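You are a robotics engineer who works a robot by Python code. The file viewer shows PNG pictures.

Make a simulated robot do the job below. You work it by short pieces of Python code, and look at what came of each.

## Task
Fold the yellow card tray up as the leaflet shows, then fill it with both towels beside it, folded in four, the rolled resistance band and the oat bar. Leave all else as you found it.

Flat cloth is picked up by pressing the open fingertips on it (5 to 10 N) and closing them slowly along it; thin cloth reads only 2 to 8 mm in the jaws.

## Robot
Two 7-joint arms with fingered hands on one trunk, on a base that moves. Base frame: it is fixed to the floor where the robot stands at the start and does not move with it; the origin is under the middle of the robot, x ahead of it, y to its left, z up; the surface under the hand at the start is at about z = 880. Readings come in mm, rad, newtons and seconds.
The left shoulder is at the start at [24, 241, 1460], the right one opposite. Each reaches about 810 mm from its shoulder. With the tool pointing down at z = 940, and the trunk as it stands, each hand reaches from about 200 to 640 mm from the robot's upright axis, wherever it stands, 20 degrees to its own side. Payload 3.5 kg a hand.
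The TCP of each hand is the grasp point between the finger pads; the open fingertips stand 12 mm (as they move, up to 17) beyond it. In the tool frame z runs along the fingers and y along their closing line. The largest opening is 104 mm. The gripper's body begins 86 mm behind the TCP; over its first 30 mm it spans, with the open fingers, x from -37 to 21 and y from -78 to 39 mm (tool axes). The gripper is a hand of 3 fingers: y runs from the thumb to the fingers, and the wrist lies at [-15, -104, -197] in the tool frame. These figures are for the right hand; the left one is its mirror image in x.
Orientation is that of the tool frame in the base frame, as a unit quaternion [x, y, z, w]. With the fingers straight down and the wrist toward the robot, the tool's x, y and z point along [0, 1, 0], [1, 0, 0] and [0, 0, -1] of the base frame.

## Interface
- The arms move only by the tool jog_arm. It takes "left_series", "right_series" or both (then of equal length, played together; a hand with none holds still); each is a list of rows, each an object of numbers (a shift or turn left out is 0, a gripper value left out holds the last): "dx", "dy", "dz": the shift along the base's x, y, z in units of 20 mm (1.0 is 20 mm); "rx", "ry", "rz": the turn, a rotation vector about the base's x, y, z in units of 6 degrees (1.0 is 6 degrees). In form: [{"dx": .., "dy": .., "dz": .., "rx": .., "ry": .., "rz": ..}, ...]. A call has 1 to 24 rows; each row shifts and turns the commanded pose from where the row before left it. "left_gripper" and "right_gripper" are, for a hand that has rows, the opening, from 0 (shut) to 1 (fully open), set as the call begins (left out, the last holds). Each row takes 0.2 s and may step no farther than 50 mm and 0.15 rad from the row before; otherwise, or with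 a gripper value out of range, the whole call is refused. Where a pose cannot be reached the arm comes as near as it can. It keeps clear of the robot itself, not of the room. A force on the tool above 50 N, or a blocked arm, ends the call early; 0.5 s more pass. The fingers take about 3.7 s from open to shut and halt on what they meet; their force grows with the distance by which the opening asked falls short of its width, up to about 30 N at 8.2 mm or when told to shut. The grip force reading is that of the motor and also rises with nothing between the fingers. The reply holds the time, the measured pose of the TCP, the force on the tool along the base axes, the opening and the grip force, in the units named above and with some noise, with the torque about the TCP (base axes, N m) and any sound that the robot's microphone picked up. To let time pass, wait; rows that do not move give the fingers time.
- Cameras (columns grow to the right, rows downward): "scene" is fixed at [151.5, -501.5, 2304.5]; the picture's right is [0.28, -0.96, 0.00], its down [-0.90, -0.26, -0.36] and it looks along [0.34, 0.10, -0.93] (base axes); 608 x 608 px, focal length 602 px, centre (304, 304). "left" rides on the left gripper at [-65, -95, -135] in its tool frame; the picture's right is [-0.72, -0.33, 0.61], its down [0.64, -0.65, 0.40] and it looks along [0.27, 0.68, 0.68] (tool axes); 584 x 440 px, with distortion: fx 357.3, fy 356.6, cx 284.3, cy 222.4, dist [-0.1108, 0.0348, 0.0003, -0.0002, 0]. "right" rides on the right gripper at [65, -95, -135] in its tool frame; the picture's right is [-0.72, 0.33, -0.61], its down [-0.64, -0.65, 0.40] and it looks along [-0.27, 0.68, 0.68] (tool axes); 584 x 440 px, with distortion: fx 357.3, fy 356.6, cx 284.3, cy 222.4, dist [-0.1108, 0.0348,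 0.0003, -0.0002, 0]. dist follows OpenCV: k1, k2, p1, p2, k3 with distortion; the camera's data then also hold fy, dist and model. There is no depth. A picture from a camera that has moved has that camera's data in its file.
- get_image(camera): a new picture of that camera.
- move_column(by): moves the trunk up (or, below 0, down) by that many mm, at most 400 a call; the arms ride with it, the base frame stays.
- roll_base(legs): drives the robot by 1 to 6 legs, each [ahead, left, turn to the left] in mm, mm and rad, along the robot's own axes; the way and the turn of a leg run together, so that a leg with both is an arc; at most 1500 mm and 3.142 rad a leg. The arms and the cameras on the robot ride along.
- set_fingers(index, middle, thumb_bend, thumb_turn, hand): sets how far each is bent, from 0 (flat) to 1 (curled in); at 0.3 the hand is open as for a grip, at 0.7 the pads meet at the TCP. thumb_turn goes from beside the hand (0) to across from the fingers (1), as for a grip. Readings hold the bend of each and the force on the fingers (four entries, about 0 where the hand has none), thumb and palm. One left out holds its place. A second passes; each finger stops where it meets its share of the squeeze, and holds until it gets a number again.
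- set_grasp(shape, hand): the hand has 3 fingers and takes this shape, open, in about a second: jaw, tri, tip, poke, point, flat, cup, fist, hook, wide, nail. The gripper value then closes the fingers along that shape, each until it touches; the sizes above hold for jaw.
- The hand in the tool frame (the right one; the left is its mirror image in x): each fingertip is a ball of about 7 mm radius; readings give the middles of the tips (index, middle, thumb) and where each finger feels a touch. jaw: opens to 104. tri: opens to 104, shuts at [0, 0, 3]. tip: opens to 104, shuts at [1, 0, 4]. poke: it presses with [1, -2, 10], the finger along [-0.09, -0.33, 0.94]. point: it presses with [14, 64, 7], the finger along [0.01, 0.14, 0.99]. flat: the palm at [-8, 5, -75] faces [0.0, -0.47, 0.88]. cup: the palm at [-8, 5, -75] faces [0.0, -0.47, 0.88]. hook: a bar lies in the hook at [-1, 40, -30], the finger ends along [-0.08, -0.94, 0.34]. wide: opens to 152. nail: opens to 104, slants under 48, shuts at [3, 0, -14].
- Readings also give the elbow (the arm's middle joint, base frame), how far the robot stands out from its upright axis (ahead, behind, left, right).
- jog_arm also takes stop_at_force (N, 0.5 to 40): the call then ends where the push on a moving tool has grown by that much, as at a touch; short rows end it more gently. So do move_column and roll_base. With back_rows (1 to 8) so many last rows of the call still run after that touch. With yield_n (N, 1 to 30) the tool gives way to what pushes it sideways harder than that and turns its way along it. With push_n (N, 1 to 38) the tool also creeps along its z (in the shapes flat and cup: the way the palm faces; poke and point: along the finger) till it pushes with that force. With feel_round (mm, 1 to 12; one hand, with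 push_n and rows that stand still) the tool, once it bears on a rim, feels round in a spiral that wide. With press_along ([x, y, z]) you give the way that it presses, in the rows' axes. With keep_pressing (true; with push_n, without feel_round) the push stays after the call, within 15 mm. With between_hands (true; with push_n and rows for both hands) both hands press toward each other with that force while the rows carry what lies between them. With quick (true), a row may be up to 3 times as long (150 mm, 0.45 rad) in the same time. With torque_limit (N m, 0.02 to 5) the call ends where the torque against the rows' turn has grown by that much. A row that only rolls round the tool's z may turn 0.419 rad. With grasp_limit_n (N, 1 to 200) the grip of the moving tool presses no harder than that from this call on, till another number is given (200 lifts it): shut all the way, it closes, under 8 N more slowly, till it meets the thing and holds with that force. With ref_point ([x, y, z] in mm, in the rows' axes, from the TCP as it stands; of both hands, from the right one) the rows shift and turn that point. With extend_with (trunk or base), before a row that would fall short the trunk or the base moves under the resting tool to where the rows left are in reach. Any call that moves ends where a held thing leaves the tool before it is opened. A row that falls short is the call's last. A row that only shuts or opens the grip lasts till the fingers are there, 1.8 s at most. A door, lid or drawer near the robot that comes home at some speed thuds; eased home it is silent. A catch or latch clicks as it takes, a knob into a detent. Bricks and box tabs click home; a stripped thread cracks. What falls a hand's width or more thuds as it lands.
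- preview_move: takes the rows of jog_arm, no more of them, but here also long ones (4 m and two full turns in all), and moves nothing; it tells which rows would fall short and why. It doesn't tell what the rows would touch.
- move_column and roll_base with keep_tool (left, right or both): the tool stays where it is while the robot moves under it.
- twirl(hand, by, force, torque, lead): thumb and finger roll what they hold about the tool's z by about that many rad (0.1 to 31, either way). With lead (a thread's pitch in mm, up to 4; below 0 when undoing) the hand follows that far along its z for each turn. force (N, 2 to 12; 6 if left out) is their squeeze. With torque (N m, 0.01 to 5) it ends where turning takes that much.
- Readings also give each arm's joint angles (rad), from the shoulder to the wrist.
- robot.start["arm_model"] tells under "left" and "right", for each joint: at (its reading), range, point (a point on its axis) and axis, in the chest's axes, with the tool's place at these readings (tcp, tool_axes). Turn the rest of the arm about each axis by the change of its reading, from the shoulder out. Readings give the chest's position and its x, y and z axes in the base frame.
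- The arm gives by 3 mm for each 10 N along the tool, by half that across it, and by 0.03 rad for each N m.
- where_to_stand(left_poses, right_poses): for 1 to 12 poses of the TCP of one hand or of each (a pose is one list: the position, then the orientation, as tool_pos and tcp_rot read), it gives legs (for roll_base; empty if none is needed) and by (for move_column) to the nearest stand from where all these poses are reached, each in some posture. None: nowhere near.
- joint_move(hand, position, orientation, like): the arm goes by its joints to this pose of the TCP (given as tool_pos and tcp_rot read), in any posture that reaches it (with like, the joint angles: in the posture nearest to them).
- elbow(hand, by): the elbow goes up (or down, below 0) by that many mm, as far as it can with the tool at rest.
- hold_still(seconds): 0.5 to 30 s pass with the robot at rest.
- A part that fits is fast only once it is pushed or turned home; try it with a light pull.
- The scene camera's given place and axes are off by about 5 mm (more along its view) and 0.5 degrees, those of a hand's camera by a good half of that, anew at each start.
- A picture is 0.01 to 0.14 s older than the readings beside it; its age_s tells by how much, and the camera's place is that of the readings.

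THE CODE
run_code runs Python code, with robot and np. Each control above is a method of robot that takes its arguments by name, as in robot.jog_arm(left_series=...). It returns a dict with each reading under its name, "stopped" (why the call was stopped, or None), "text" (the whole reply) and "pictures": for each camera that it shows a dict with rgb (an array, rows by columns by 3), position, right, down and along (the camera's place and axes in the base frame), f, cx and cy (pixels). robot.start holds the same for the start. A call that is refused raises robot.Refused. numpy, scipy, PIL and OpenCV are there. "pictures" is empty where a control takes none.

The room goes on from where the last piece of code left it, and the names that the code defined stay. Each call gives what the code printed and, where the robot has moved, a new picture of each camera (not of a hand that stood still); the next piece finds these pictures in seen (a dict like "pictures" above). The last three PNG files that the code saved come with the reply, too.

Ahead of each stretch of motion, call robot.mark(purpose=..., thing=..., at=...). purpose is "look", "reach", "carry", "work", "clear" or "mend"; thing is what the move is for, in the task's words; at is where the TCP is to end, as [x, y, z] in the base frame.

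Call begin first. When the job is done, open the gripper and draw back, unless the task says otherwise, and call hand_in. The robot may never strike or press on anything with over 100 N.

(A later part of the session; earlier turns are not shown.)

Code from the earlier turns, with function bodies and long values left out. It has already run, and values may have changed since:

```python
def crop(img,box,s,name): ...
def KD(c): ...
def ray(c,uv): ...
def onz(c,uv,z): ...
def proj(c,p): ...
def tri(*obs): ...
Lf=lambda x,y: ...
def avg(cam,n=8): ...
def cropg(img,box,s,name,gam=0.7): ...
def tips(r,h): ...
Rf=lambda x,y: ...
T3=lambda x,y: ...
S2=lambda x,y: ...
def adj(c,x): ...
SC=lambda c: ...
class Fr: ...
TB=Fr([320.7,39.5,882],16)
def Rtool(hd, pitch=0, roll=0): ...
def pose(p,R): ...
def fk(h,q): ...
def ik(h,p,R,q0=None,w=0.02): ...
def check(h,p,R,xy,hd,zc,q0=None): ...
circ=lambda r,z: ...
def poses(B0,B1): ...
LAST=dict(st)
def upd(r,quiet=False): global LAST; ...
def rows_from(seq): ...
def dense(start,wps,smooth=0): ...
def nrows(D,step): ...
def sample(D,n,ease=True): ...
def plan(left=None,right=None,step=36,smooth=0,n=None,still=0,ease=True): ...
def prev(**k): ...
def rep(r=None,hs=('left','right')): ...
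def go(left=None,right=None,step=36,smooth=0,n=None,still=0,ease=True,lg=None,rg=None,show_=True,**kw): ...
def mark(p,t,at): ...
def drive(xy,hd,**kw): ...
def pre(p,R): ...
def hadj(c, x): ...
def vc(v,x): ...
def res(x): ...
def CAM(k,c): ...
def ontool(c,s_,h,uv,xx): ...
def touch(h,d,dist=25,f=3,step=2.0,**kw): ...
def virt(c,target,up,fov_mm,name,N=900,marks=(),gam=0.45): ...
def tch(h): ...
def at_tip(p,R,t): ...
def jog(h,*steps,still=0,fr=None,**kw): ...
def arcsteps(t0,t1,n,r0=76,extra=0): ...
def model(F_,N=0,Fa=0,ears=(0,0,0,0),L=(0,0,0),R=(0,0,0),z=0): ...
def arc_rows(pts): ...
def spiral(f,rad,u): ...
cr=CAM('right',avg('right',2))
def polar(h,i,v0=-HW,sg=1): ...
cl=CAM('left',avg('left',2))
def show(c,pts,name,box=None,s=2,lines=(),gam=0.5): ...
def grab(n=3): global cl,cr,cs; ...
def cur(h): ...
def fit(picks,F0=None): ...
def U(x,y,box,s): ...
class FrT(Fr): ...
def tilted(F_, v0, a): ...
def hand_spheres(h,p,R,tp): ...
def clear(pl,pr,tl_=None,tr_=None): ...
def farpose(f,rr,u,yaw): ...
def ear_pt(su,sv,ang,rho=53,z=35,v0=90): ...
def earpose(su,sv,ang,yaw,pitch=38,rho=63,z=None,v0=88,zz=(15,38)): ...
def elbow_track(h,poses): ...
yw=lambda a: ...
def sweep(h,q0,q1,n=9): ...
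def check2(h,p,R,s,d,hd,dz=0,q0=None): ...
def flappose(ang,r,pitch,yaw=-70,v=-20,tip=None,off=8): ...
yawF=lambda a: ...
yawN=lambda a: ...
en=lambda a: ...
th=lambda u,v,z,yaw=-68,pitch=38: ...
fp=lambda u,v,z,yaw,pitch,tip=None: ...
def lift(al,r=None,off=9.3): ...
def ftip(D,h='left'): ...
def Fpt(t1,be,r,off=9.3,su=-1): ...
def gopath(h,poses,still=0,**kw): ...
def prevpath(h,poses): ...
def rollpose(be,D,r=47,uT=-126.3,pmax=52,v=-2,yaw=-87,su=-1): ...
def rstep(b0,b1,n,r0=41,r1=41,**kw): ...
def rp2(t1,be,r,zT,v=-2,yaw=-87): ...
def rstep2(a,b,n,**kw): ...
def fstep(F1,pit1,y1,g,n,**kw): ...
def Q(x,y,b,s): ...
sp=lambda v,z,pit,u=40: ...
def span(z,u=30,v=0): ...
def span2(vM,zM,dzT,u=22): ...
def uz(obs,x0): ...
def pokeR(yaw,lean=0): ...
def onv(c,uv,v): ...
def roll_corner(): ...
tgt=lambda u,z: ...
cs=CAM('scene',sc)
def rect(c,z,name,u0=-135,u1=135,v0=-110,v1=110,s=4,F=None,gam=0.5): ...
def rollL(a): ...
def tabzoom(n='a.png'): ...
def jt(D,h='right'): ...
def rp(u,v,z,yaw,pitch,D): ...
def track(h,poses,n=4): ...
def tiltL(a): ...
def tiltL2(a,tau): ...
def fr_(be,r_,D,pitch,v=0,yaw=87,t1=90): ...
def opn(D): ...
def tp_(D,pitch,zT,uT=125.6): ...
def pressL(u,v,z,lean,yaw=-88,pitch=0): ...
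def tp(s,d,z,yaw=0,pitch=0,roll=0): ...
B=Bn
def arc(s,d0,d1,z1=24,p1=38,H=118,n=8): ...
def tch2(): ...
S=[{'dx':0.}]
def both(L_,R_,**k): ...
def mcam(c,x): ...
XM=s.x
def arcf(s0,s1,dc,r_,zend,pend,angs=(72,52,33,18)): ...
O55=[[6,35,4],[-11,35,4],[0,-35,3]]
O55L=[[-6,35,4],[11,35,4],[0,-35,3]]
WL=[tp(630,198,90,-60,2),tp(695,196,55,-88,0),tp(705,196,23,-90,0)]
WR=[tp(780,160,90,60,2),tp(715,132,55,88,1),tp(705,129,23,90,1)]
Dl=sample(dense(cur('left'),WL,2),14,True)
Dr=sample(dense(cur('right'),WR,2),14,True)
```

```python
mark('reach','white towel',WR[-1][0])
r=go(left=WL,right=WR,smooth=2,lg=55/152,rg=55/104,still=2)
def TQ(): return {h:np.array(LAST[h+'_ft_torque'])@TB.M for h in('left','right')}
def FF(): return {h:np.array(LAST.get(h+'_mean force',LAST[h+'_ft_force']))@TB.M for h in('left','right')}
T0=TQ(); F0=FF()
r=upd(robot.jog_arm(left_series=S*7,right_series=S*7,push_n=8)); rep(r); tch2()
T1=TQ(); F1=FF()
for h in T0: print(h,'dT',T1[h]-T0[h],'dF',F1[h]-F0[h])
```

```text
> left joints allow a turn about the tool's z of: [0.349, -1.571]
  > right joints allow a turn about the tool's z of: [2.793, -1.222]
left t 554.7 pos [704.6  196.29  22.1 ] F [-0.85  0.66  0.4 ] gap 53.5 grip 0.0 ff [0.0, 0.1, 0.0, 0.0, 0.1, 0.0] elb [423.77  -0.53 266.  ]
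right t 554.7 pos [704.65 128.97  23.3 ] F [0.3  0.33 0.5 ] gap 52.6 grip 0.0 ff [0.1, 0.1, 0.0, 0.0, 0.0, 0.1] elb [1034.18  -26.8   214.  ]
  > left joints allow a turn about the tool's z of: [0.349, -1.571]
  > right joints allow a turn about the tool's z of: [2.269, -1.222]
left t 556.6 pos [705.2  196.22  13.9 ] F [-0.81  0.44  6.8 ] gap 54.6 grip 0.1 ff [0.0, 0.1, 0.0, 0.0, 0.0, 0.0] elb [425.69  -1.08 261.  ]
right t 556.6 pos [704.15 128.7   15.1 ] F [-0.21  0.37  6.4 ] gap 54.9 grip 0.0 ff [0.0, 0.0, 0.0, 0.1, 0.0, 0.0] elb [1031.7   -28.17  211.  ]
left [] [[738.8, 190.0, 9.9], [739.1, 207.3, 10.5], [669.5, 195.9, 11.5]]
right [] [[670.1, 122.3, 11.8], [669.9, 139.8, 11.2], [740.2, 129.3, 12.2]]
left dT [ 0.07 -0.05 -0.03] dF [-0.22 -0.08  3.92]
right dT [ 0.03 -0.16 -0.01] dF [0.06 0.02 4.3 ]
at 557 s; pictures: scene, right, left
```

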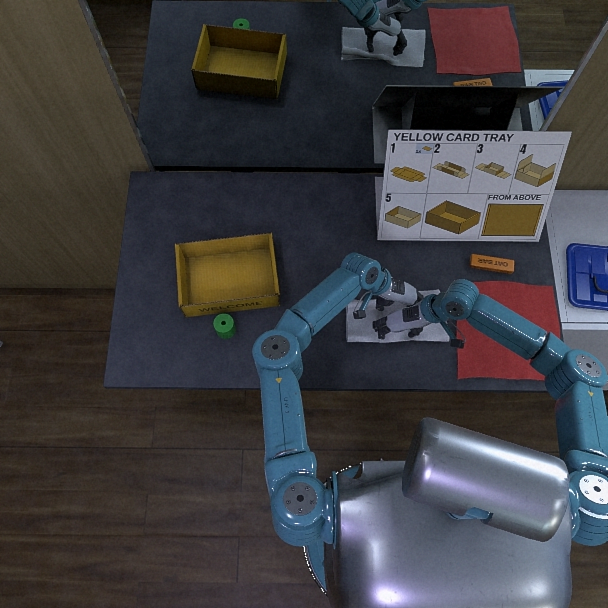

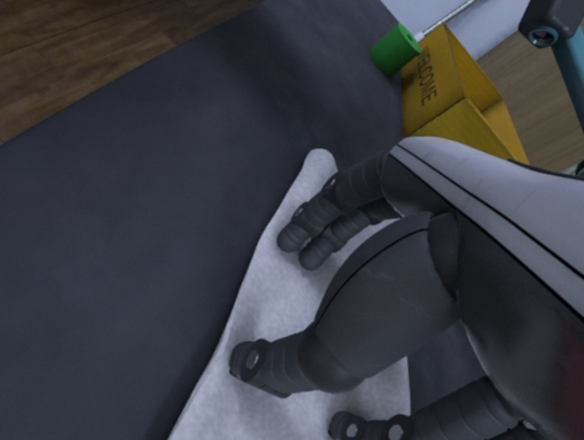

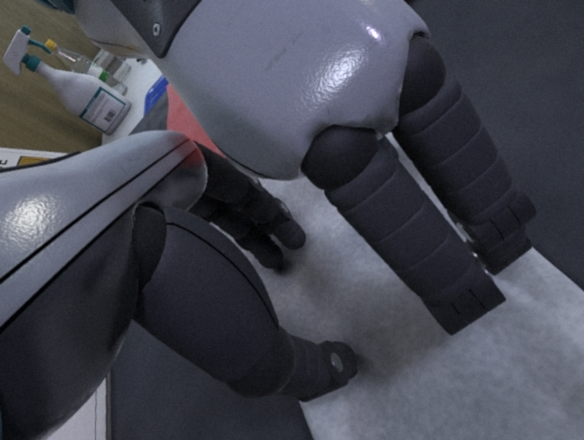

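```python
def rot_row(ax,deg): w=np.array(ax)*deg/6; return dict(rx=float(w[0]),ry=float(w[1]),rz=float(w[2]))
r=upd(robot.jog_arm(left_series=S*4,right_series=[rot_row(TB.v,-1.3)]+S*3,push_n=8)); T1=TQ()
for h in T0: print(h,'dT',T1[h]-T0[h],'F',np.array(LAST[h+'_ft_force'])@TB.M)
r=upd(robot.jog_arm(left_series=S*18,right_series=S*18,push_n=8,left_gripper=0,right_gripper=0,grasp_limit_n=7.5)); rep(r); tch2()
grab(3); im=rect(cs,4,'a.png',540,900,30,330,s=3,F=TB,gam=0.8); show(cs,[],'b.png',box=(310,0,470,90),s=6)
```

```text
left dT [ 0.09 -0.02 -0.03] F [-1.52  0.85  7.7 ]
right dT [ 0.07 -0.01 -0.04] F [ 0.93 -0.37  7.1 ]
  > left joints allow a turn about the tool's z of: [0.349, -1.571]
  > right joints allow a turn about the tool's z of: [2.793, -1.222]
left t 564.1 pos [705.94 195.18  14.4 ] F [-0.57 -2.33  8.  ] gap 3.1 grip 7.8 ff [0.1, 0.0, 0.1, 0.0, 0.1, 0.0] elb [426.65  -1.35 261.  ]
right t 564.1 pos [702.86 129.27  15.6 ] F [-1.84  1.57  7.8 ] gap 1.7 grip 7.3 ff [0.0, 0.0, 0.1, 0.0, 0.0, 0.1] elb [1028.13  -26.1   213.  ]
left [] [[709.4, 190.5, 10.6], [712.7, 206.9, 9.9], [688.8, 195.4, 10.5]]
right [] [[700.8, 123.8, 11.7], [697.2, 140.1, 10.6], [721.7, 130.1, 11.2]]
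at 564 s; pictures: scene, right, left, a.png, b.png
```

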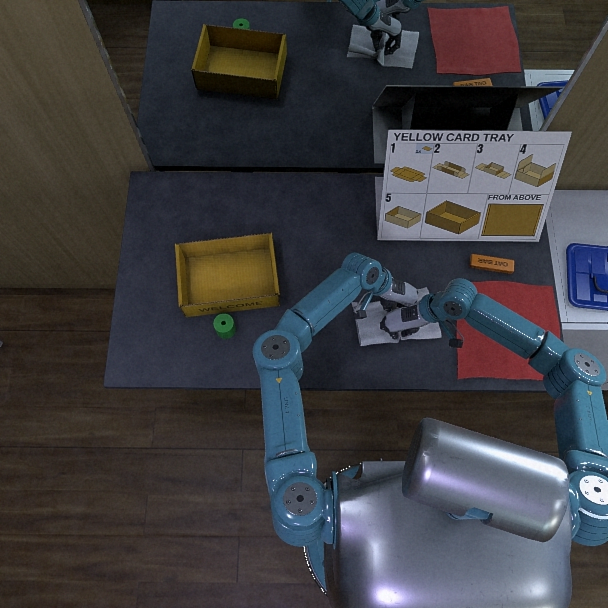

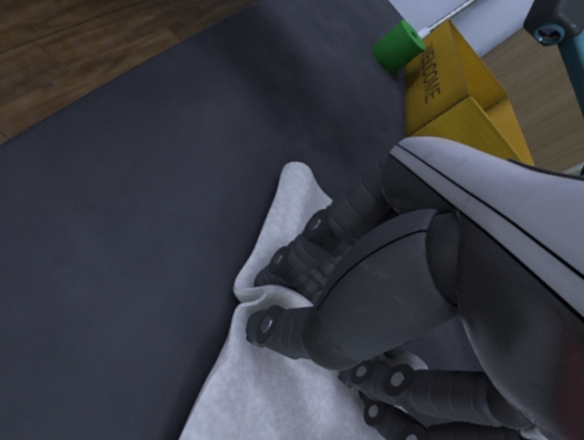

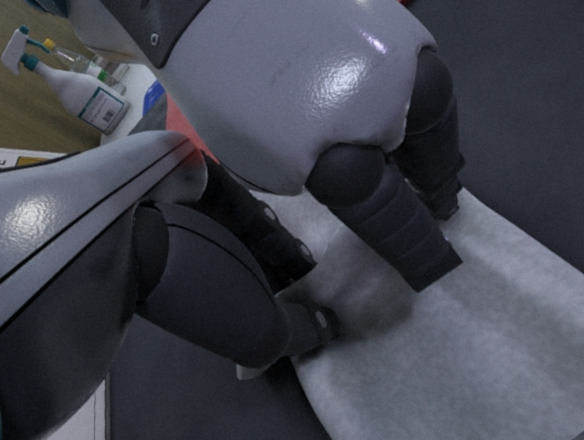

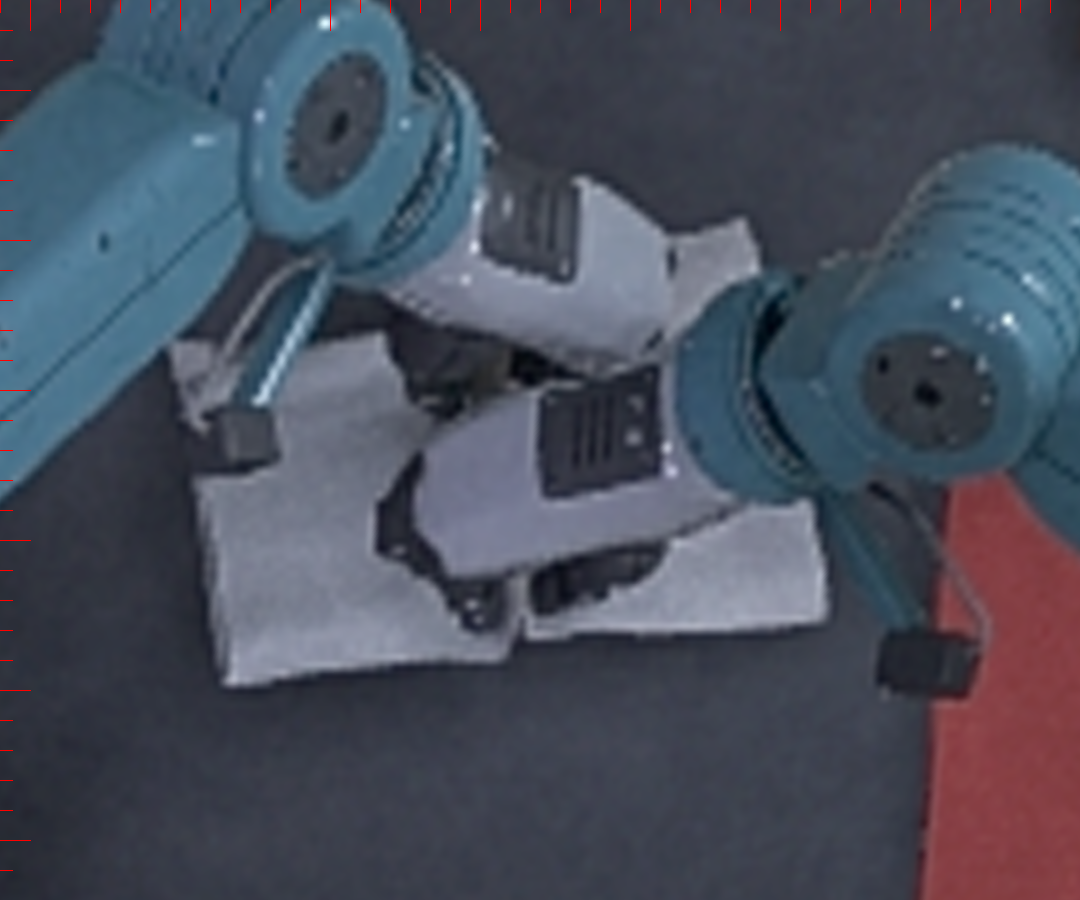

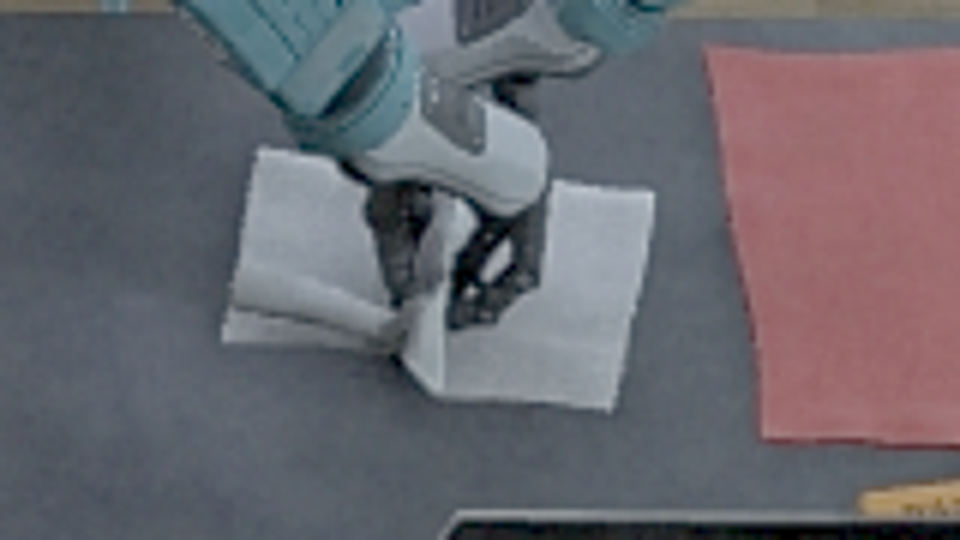

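```python
mark('work','white towel: second fold',TB.w(701,129,220))
r=go(left=[tp(708,196,40,-90,0),tp(709,197,220,-90,0)],right=[tp(702,129,40,90,0),tp(700,128,220,90,0)],n=11,still=2,lg=0,rg=0,grasp_limit_n=15)
grab(3); show(cs,[],'a.png',box=(320,230,490,390),s=6); show(cs,[],'b.png',box=(310,0,470,90),s=6)
```

```text
> left joints allow a turn about the tool's z of: [0.524, -1.571]
  > right joints allow a turn about the tool's z of: [2.618, -1.222]
left t 566.8 pos [707.73 195.6  220.3 ] F [ 0.75 -2.82 -0.2 ] gap 0.0 grip 15.0 ff [0.0, 0.0, 0.1, 0.1, 0.0, 0.0] elb [414.99  12.39 364.  ]
right t 566.8 pos [701.32 128.26 219.8 ] F [-1.04  2.9  -0.6 ] gap 0.0 grip 15.2 ff [0.0, 0.0, 0.1, 0.0, 0.0, 0.1] elb [1024.73    9.2   311.  ]
at 567 s; pictures: scene, right, left, a.png, b.png
```

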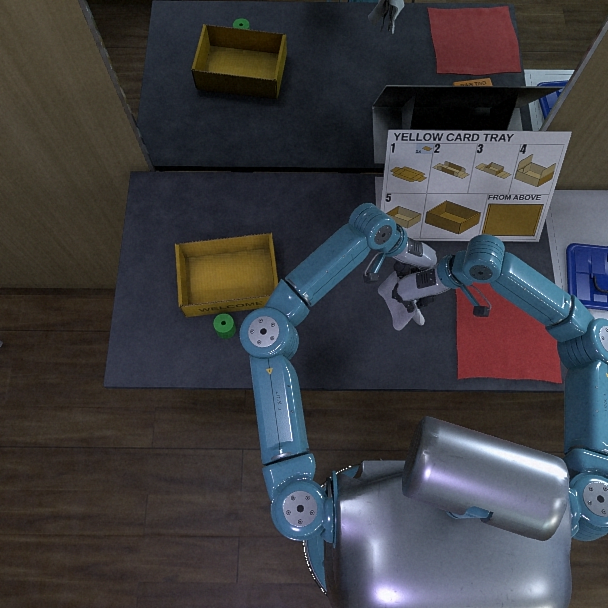

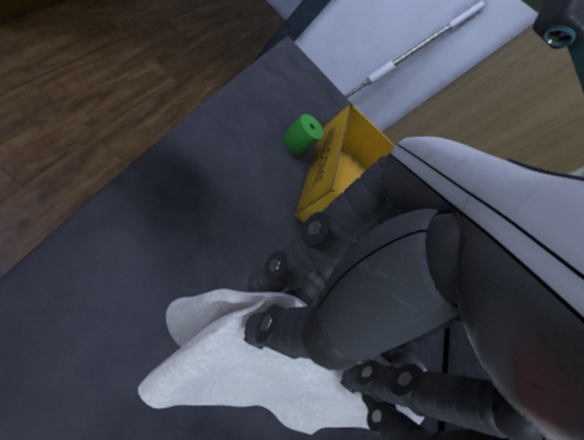

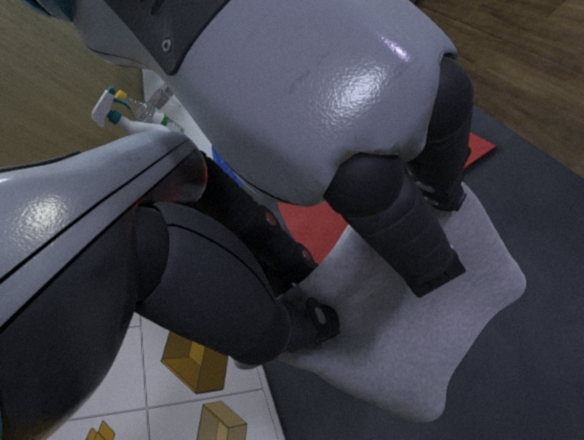

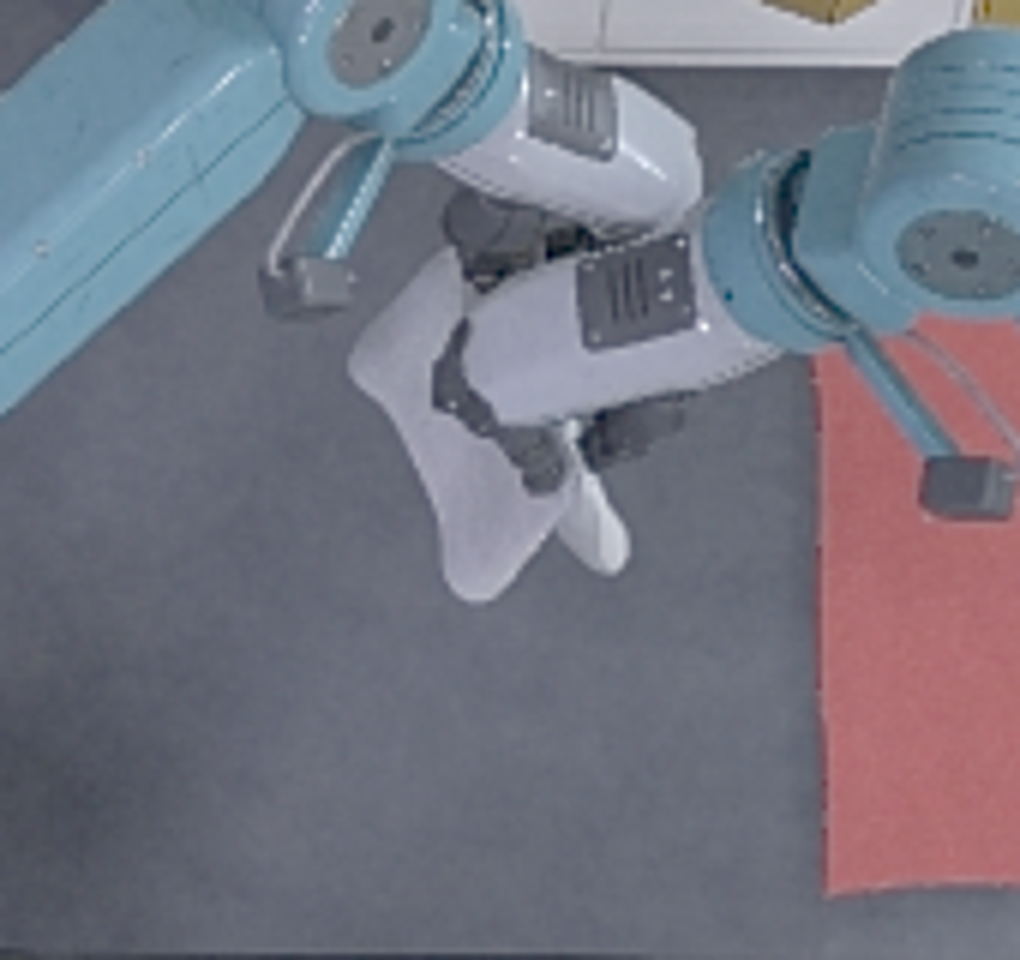

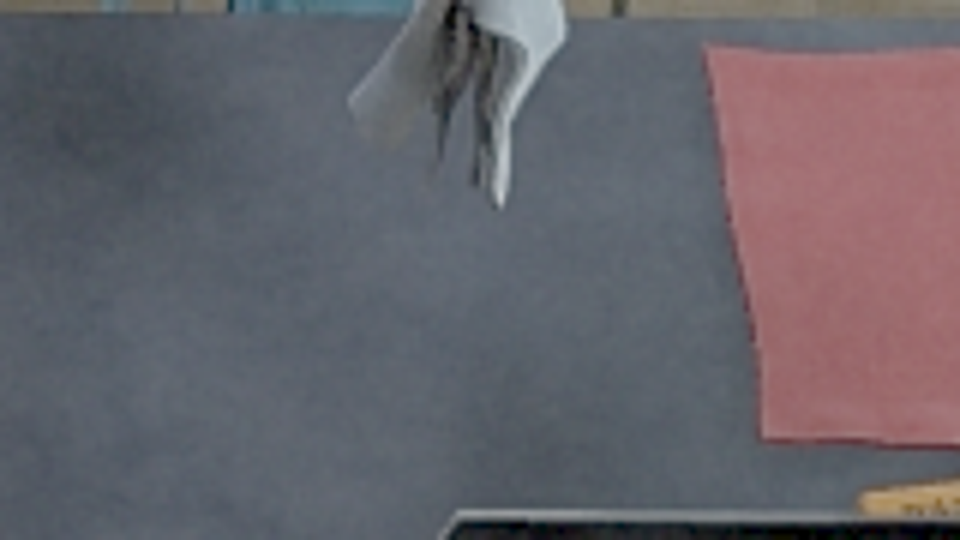

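```python
x0,y0,h0=LAST['robot x, y, heading']; Fb=Fr([x0,y0,882],np.degrees(h0))
relL=Fb.l(LAST['left_tool_pos']); relR=Fb.l(LAST['right_tool_pos']); print(relL,relR)
mid=(relL+relR)/2+[0,9,0]
tgt=B.w(-45-mid[0],-mid[1],0); print(TB.l(tgt))
mark('carry','white towel',B.w(-45,-42,220))
r=drive(tgt,B.hd); FRM=B; rep(r)
grab(3); show(cs,[],'a.png',box=(140,200,340,370),s=5); show(cs,[],'b.png',box=(170,0,330,110),s=6)
```

```text
[  0.38 532.68 220.3 ] [ -6.41 465.38 219.8 ]
[ 311.62 -234.54    0.  ]
base [180.6, -324.5, 0.413] [ 311.28 -235.      0.  ] None
left t 569.6 pos [-42.6   24.98 220.9 ] F [ 1.11 -2.98  0.2 ] gap 0.0 grip 14.9 ff [0.0, 0.1, 0.0, 0.0, 0.0, 0.1] elb [-25.74  75.31 364.  ]
right t 569.6 pos [-49.52 -42.06 220.  ] F [-0.93  2.9  -0.3 ] gap 0.0 grip 14.6 ff [0.0, 0.0, 0.0, 0.0, 0.0, 0.1] elb [580.09 149.18 311.  ]
at 570 s; pictures: scene, right, left, a.png, b.png
```

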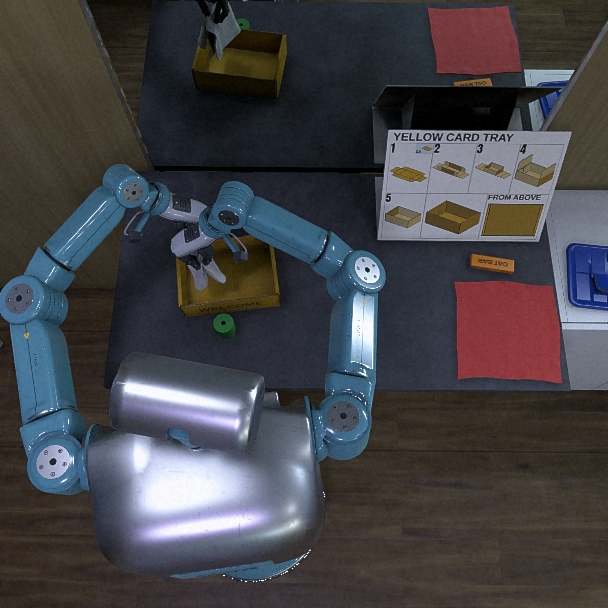

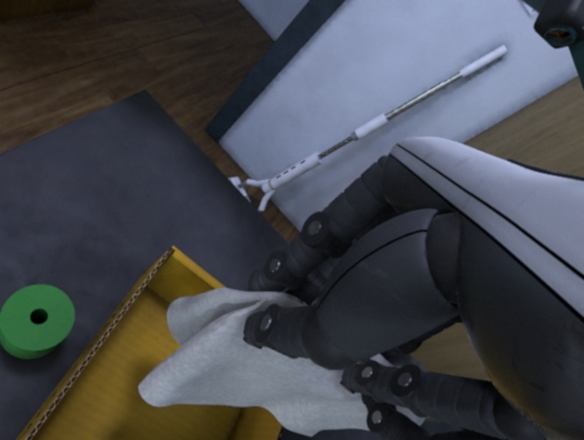

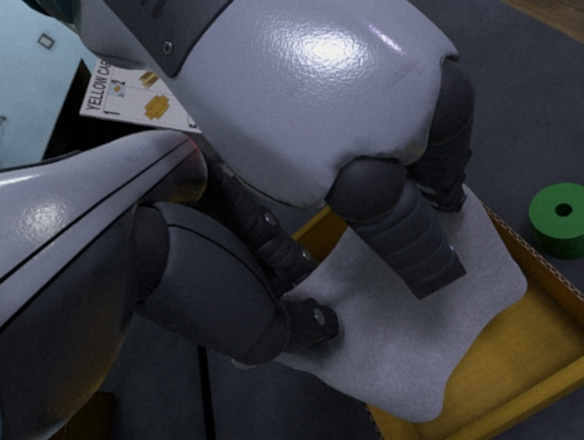

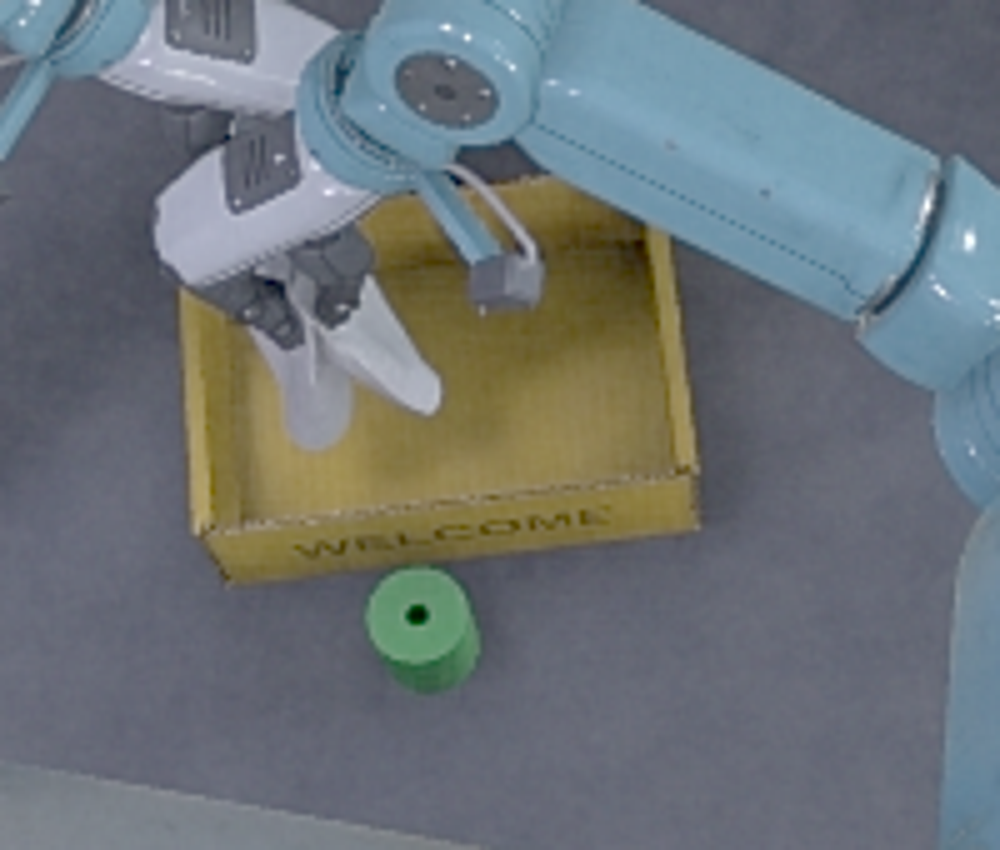

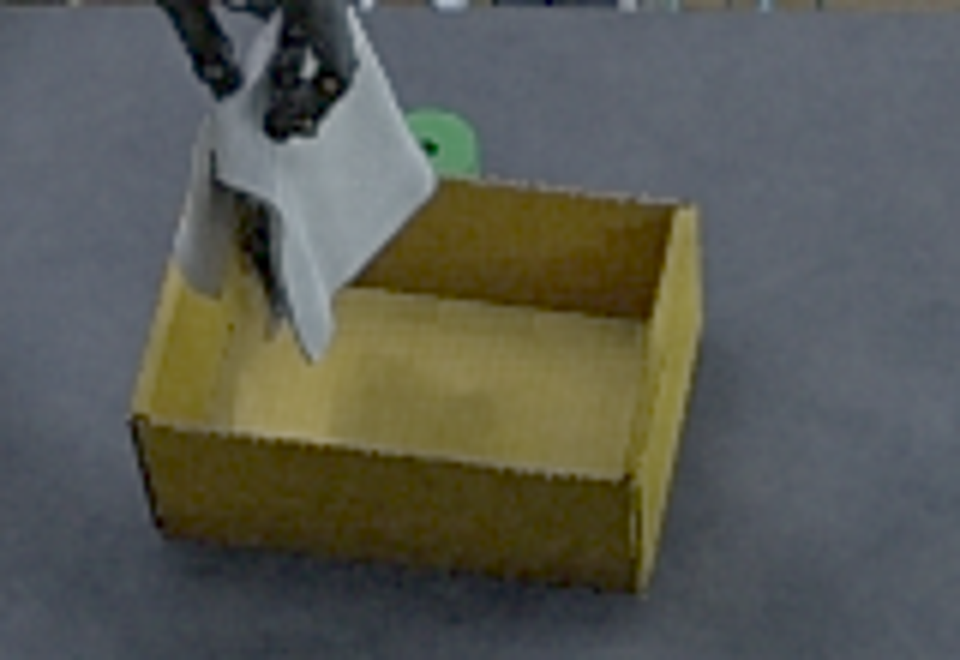

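```python
cm=mcam(cs,XM); ba=(140,200); bm2=(170,0)
for nm,obs in (('right half near',[(cs,Q(433,408,ba,5)),(cr,(139,393)),(cm,Q(438,185,bm2,6))]),('left half near',[(cs,Q(315,447,ba,5)),(cr,(170,320)),(cl,(526,286))]),('left half far',[(cl,(432,421)),(cm,Q(200,290,bm2,6))]),('right half far',[(cm,Q(315,362,bm2,6)),(cr,(305,434))])):
    x,e=tri(*obs); print(nm,B.l(x),e)
def pair(u,z,dv=0,pl=0): return (B.w(u+3.4,25+dv,z),Rtool(B.hd-90,pl)),(B.w(u-3.4,-42+dv,z),Rtool(B.hd+90,-pl))
P=[pair(u,z) for u,z in((-70,170),(-70,128),(-30,120),(0,90),(20,50),(28,24))]
track('left',[p[0] for p in P]); track('right',[p[1] for p in P])
```

```text
right half near [ -0.27 -45.54 103.07] [0.7  2.19 2.03]
left half near [-59.15 -56.67  95.4 ] [2.6  4.37 6.9 ]
left half far [-98.04  34.46 101.92] [2.87 2.87]
right half far [-32.27  78.96 115.98] [2.21 2.21]
[-66.6  25.  170. ] q [ 1.59  0.35 -1.38  1.23  1.88 -1.22 -0.77] err 0.0 0.0 elb [-47.97  66.23 335.64] wr [113.59 292.49 367.19]
[-66.6  25.  128. ] q [ 1.52  0.35 -1.4   1.22  1.85 -1.16 -0.81] err 0.0 0.0 elb [-47.64  64.06 314.37] wr [113.59 292.49 325.19]
[-26.6  25.  120. ] q [ 1.51  0.24 -1.42  1.14  1.82 -1.12 -0.79] err 0.0 0.0 elb [-16.04  74.88 311.9 ] wr [153.27 297.6  317.19]
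[ 3.4 25.  90. ] q [ 1.47  0.15 -1.44  1.04  1.8  -1.07 -0.81] err 0.0 0.0 elb [ 13.03  79.43 297.86] wr [183.02 301.43 287.19]
[23.4 25.  50. ] q [ 1.41  0.06 -1.46  0.92  1.78 -1.02 -0.87] err 0.0 0.0 elb [ 39.74  78.8  278.47] wr [202.86 303.98 247.19]
[31.4 25.  24. ] q [ 1.36  0.01 -1.46  0.83  1.78 -1.   -0.93] err 0.0 0.0 elb [ 55.83  76.4  266.08] wr [210.8  305.   221.19]
[-73.4 -42.  170. ] q [ 1.4   0.29 -1.14  1.53  1.54 -1.31 -0.43] err 0.0 0.0 elb [568.02 145.1  285.28] wr [322.72 251.98 367.22]
[-73.4 -42.  128. ] q [ 1.32  0.3  -1.17  1.53  1.49 -1.25 -0.47] err 0.0 0.0 elb [571.17 138.86 263.7 ] wr [322.72 251.98 325.21]
[-33.4 -42.  120. ] q [ 1.29  0.41 -1.15  1.59  1.53 -1.25 -0.52] err 0.0 0.0 elb [605.42 131.7  257.86] wr [362.39 257.09 317.21]
[ -3.4 -42.   90. ] q [ 1.22  0.49 -1.15  1.62  1.53 -1.22 -0.6 ] err 0.0 0.0 elb [629.95 119.91 243.91] wr [392.15 260.92 287.21]
[ 16.6 -42.   50. ] q [ 1.15  0.54 -1.16  1.6   1.52 -1.17 -0.69] err 0.0 0.0 elb [643.6  107.68 227.47] wr [411.99 263.48 247.21]
[ 24.6 -42.   24. ] q [ 1.1   0.55 -1.17  1.57  1.51 -1.13 -0.74] err 0.0 0.0 elb [647.01 101.02 217.34] wr [419.93 264.5  221.21]
at 570 s; pictures: none, as the robot has not moved
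```

```python
P=[pair(u,z,-8) for u,z in((-110,224),(-168,215),(-176,182),(-130,168),(-65,132))]
prev(left=[p[0] for p in P],right=[p[1] for p in P],smooth=2)
mark('carry','white towel',B.w(10,-50,30))
r=go(left=[p[0] for p in P],right=[p[1] for p in P],smooth=2,n=18,still=1)
grab(3); show(cs,[],'a.png',box=(140,200,340,370),s=5); show(cs,[],'b.png',box=(170,0,330,110),s=6)
```

```text
preview 10 every row is in reach
left fingertips at the last pose, as now bent (base frame): [[650.0, -104.0, 1010.0], [667.0, -98.0, 1010.0], [648.0, -84.0, 1010.0]]
right fingertips at the last pose, as now bent (base frame): [[584.0, -123.0, 1011.0], [601.0, -110.0, 1009.0], [599.0, -135.0, 1010.0]]
  > left joints allow a turn about the tool's z of: [0.698, -1.571]
  > right joints allow a turn about the tool's z of: [2.793, -1.222]
left t 576.0 pos [-62.33  15.85 132.6 ] F [-0.15 -1.35  0.3 ] gap 0.0 grip 14.7 ff [0.0, 0.0, 0.1, 0.1, 0.0, 0.1] elb [-50.89  63.8  314.  ]
right t 576.0 pos [-69.91 -49.17 131.8 ] F [-1.07  1.55  0.5 ] gap 0.0 grip 14.8 ff [0.0, 0.1, 0.1, 0.0, 0.0, 0.0] elb [577.06 138.61 264.  ]
at 576 s; pictures: scene, right, left, a.png, b.png
```

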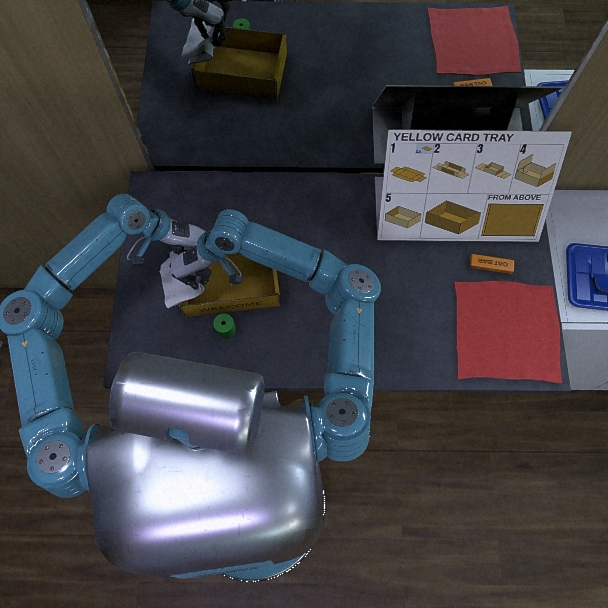

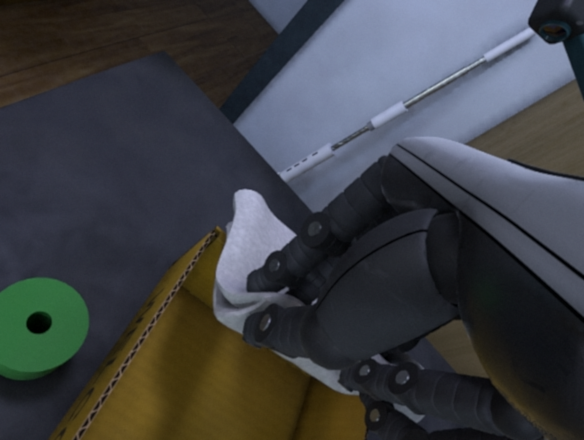

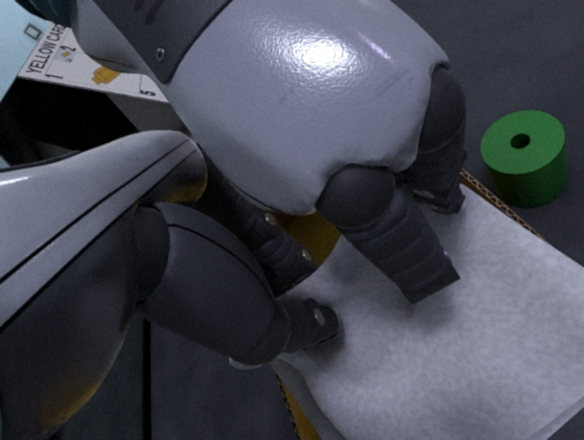

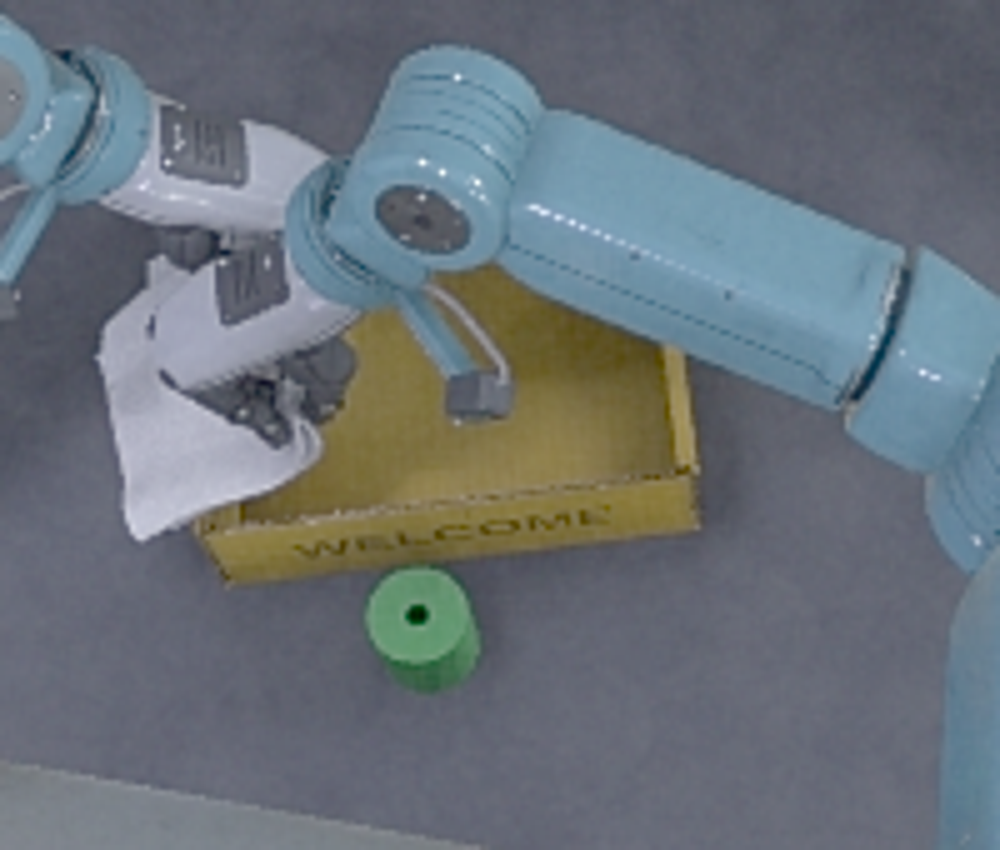

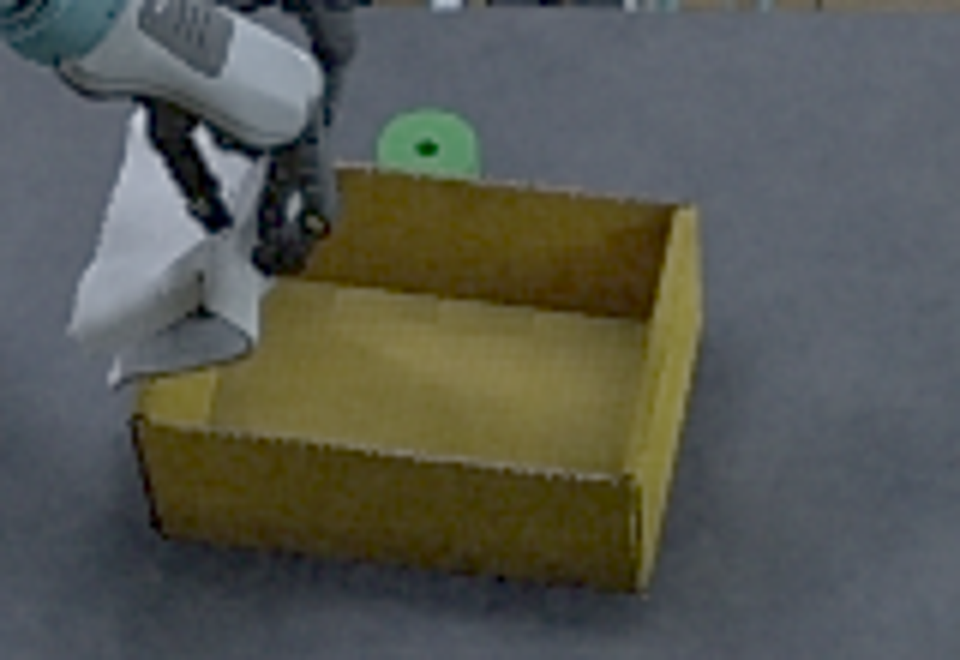

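```python
P=[pair(u,z,dv) for u,z,dv in((-30,105,-4),(0,76,-2),(18,50,-2),(17,33,-2))]
r=go(left=[p[0] for p in P],right=[p[1] for p in P],smooth=2,n=12,still=1)
grab(3); show(cs,[],'a.png',box=(140,200,340,370),s=5); show(cs,[],'b.png',box=(170,0,330,110),s=6)
```

```text
> left joints allow a turn about the tool's z of: [0.175, -1.571]
  > right joints allow a turn about the tool's z of: [2.094, -1.222]
left t 578.8 pos [22.59 22.34 34.2 ] F [ 1.22 -1.72  3.5 ] gap 0.0 grip 15.0 ff [0.0, 0.0, 0.0, 0.0, 0.0, 0.1] elb [ 40.74  74.97 267.  ]
right t 578.8 pos [ 13.82 -43.68  34.7 ] F [-1.09  3.52  3.5 ] gap 0.0 grip 14.8 ff [0.1, 0.1, 0.0, 0.0, 0.0, 0.1] elb [641.18 104.62 223.  ]
at 579 s; pictures: scene, right, left, a.png, b.png
```

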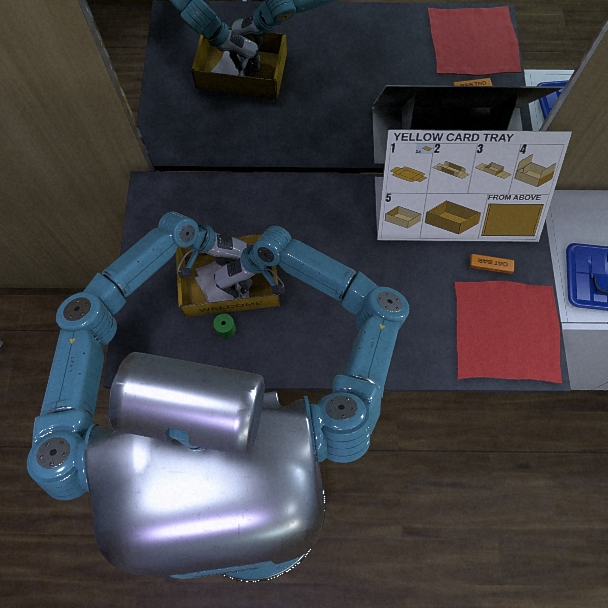

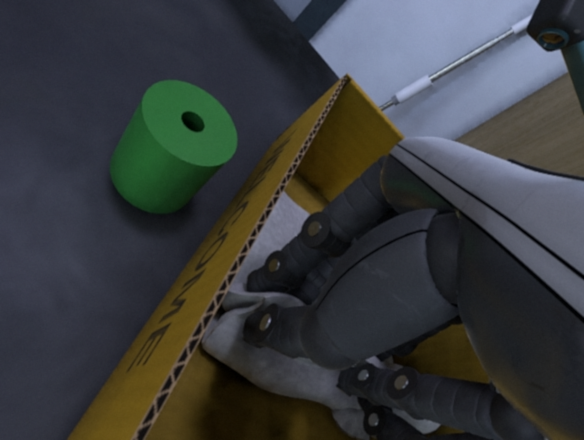

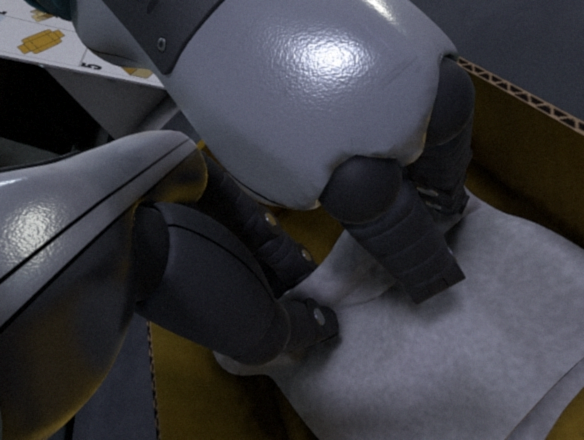

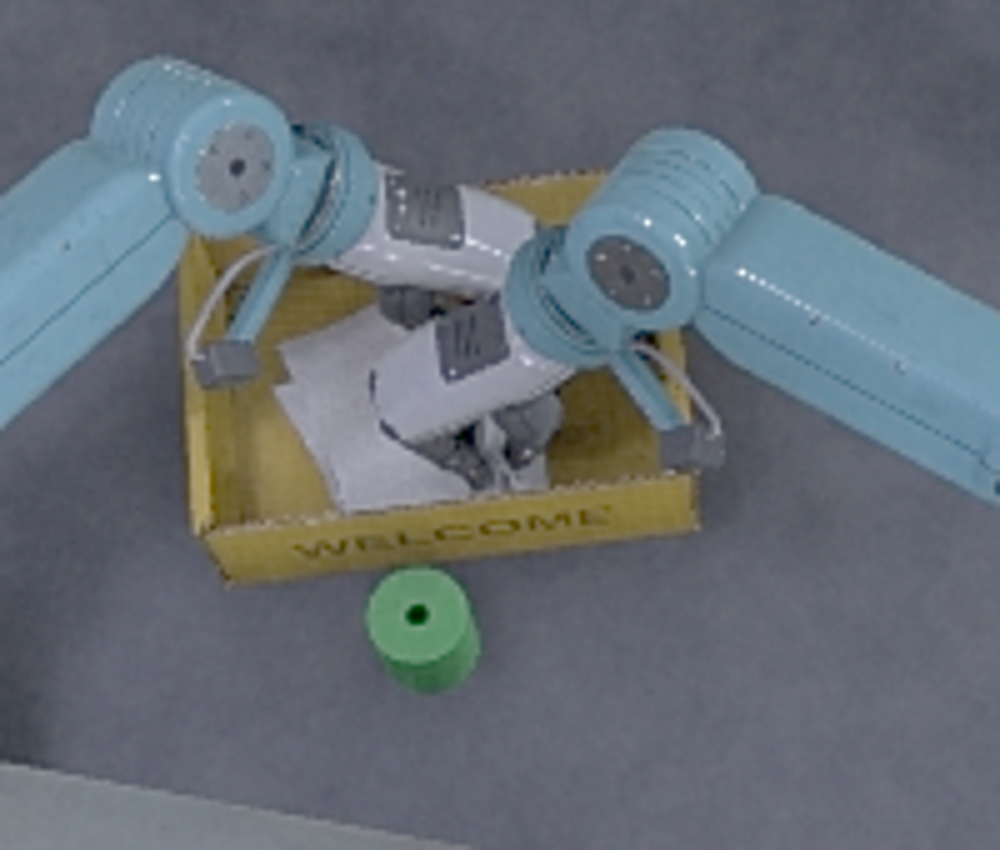

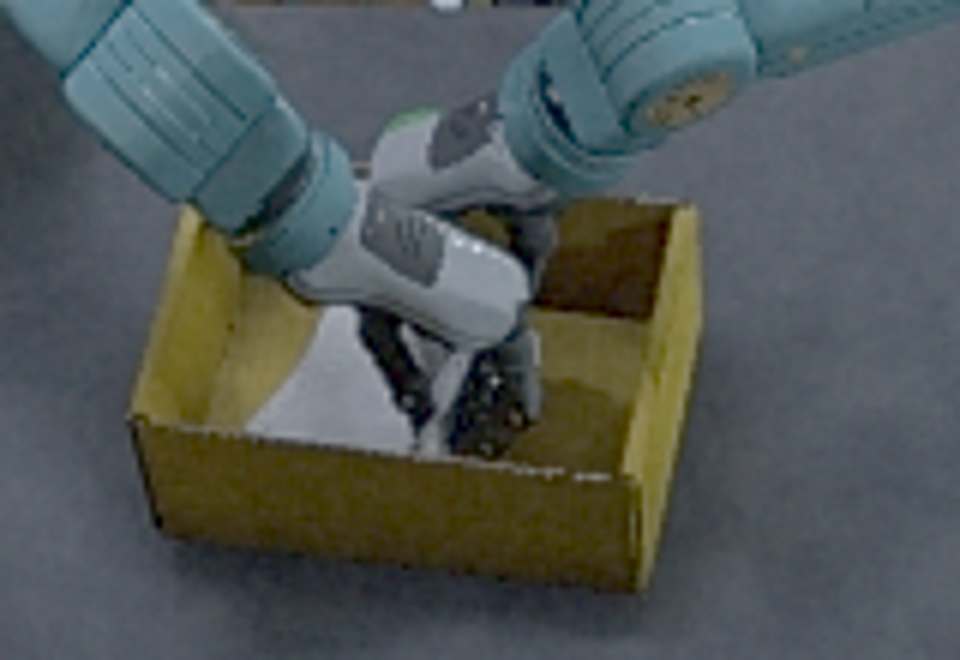

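```python
def LR(uL,uR,z,vL=23,vR=-43): return (B.w(uL,vL,z),Rtool(B.hd-90,0)),(B.w(uR,vR,z),Rtool(B.hd+90,0))
P=[LR(18,8,38),LR(2,-15,37,25,-41)]
r=go(left=[p[0] for p in P],right=[p[1] for p in P],n=6)
mark('clear','white towel',B.w(30,-50,150))
r=upd(robot.jog_arm(left_series=S*3,right_series=S*3,left_gripper=28/152,right_gripper=28/104))
P=[LR(18,3,40,25,-41),LR(32,20,52,25,-41),LR(30,26,110,27,-43),LR(-20,70,165,30,-45)]
r=go(left=[p[0] for p in P],right=[p[1] for p in P],smooth=2,n=11)
grab(3); show(cs,[],'a.png',box=(140,200,340,370),s=5); show(cs,[],'b.png',box=(170,0,330,110),s=6)
```

```text
> left joints allow a turn about the tool's z of: [0.349, -1.571]
  > right joints allow a turn about the tool's z of: [2.094, -1.047]
left t 580.4 pos [ 1.06 25.2  37.9 ] F [ 0.37 -0.92  1.1 ] gap 0.0 grip 15.0 ff [0.1, 0.0, 0.1, 0.0, 0.1, 0.0] elb [ 23.71  73.62 268.  ]
right t 580.4 pos [-15.77 -40.07  37.6 ] F [0.55 0.52 0.9 ] gap 0.0 grip 15.1 ff [0.0, 0.1, 0.0, 0.1, 0.0, 0.0] elb [615.5  113.02 222.  ]
  > left joints allow a turn about the tool's z of: [0.524, -2.793]
  > right joints allow a turn about the tool's z of: [3.316, -2.443]
left t 584.8 pos [-19.81  30.61 164.6 ] F [-0.39 -0.16 -0.2 ] gap 28.8 grip 0.1 ff [0.1, 0.1, 0.1, 0.1, 0.0, 0.1] elb [ -7.88  79.55 334.  ]
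right t 584.8 pos [ 70.06 -45.08 164.9 ] F [-0.13 -0.05 -0.2 ] gap 30.0 grip 0.2 ff [0.0, 0.0, 0.0, 0.0, 0.0, 0.1] elb [683.35 110.21 282.  ]
at 585 s; pictures: scene, right, left, a.png, b.png
```

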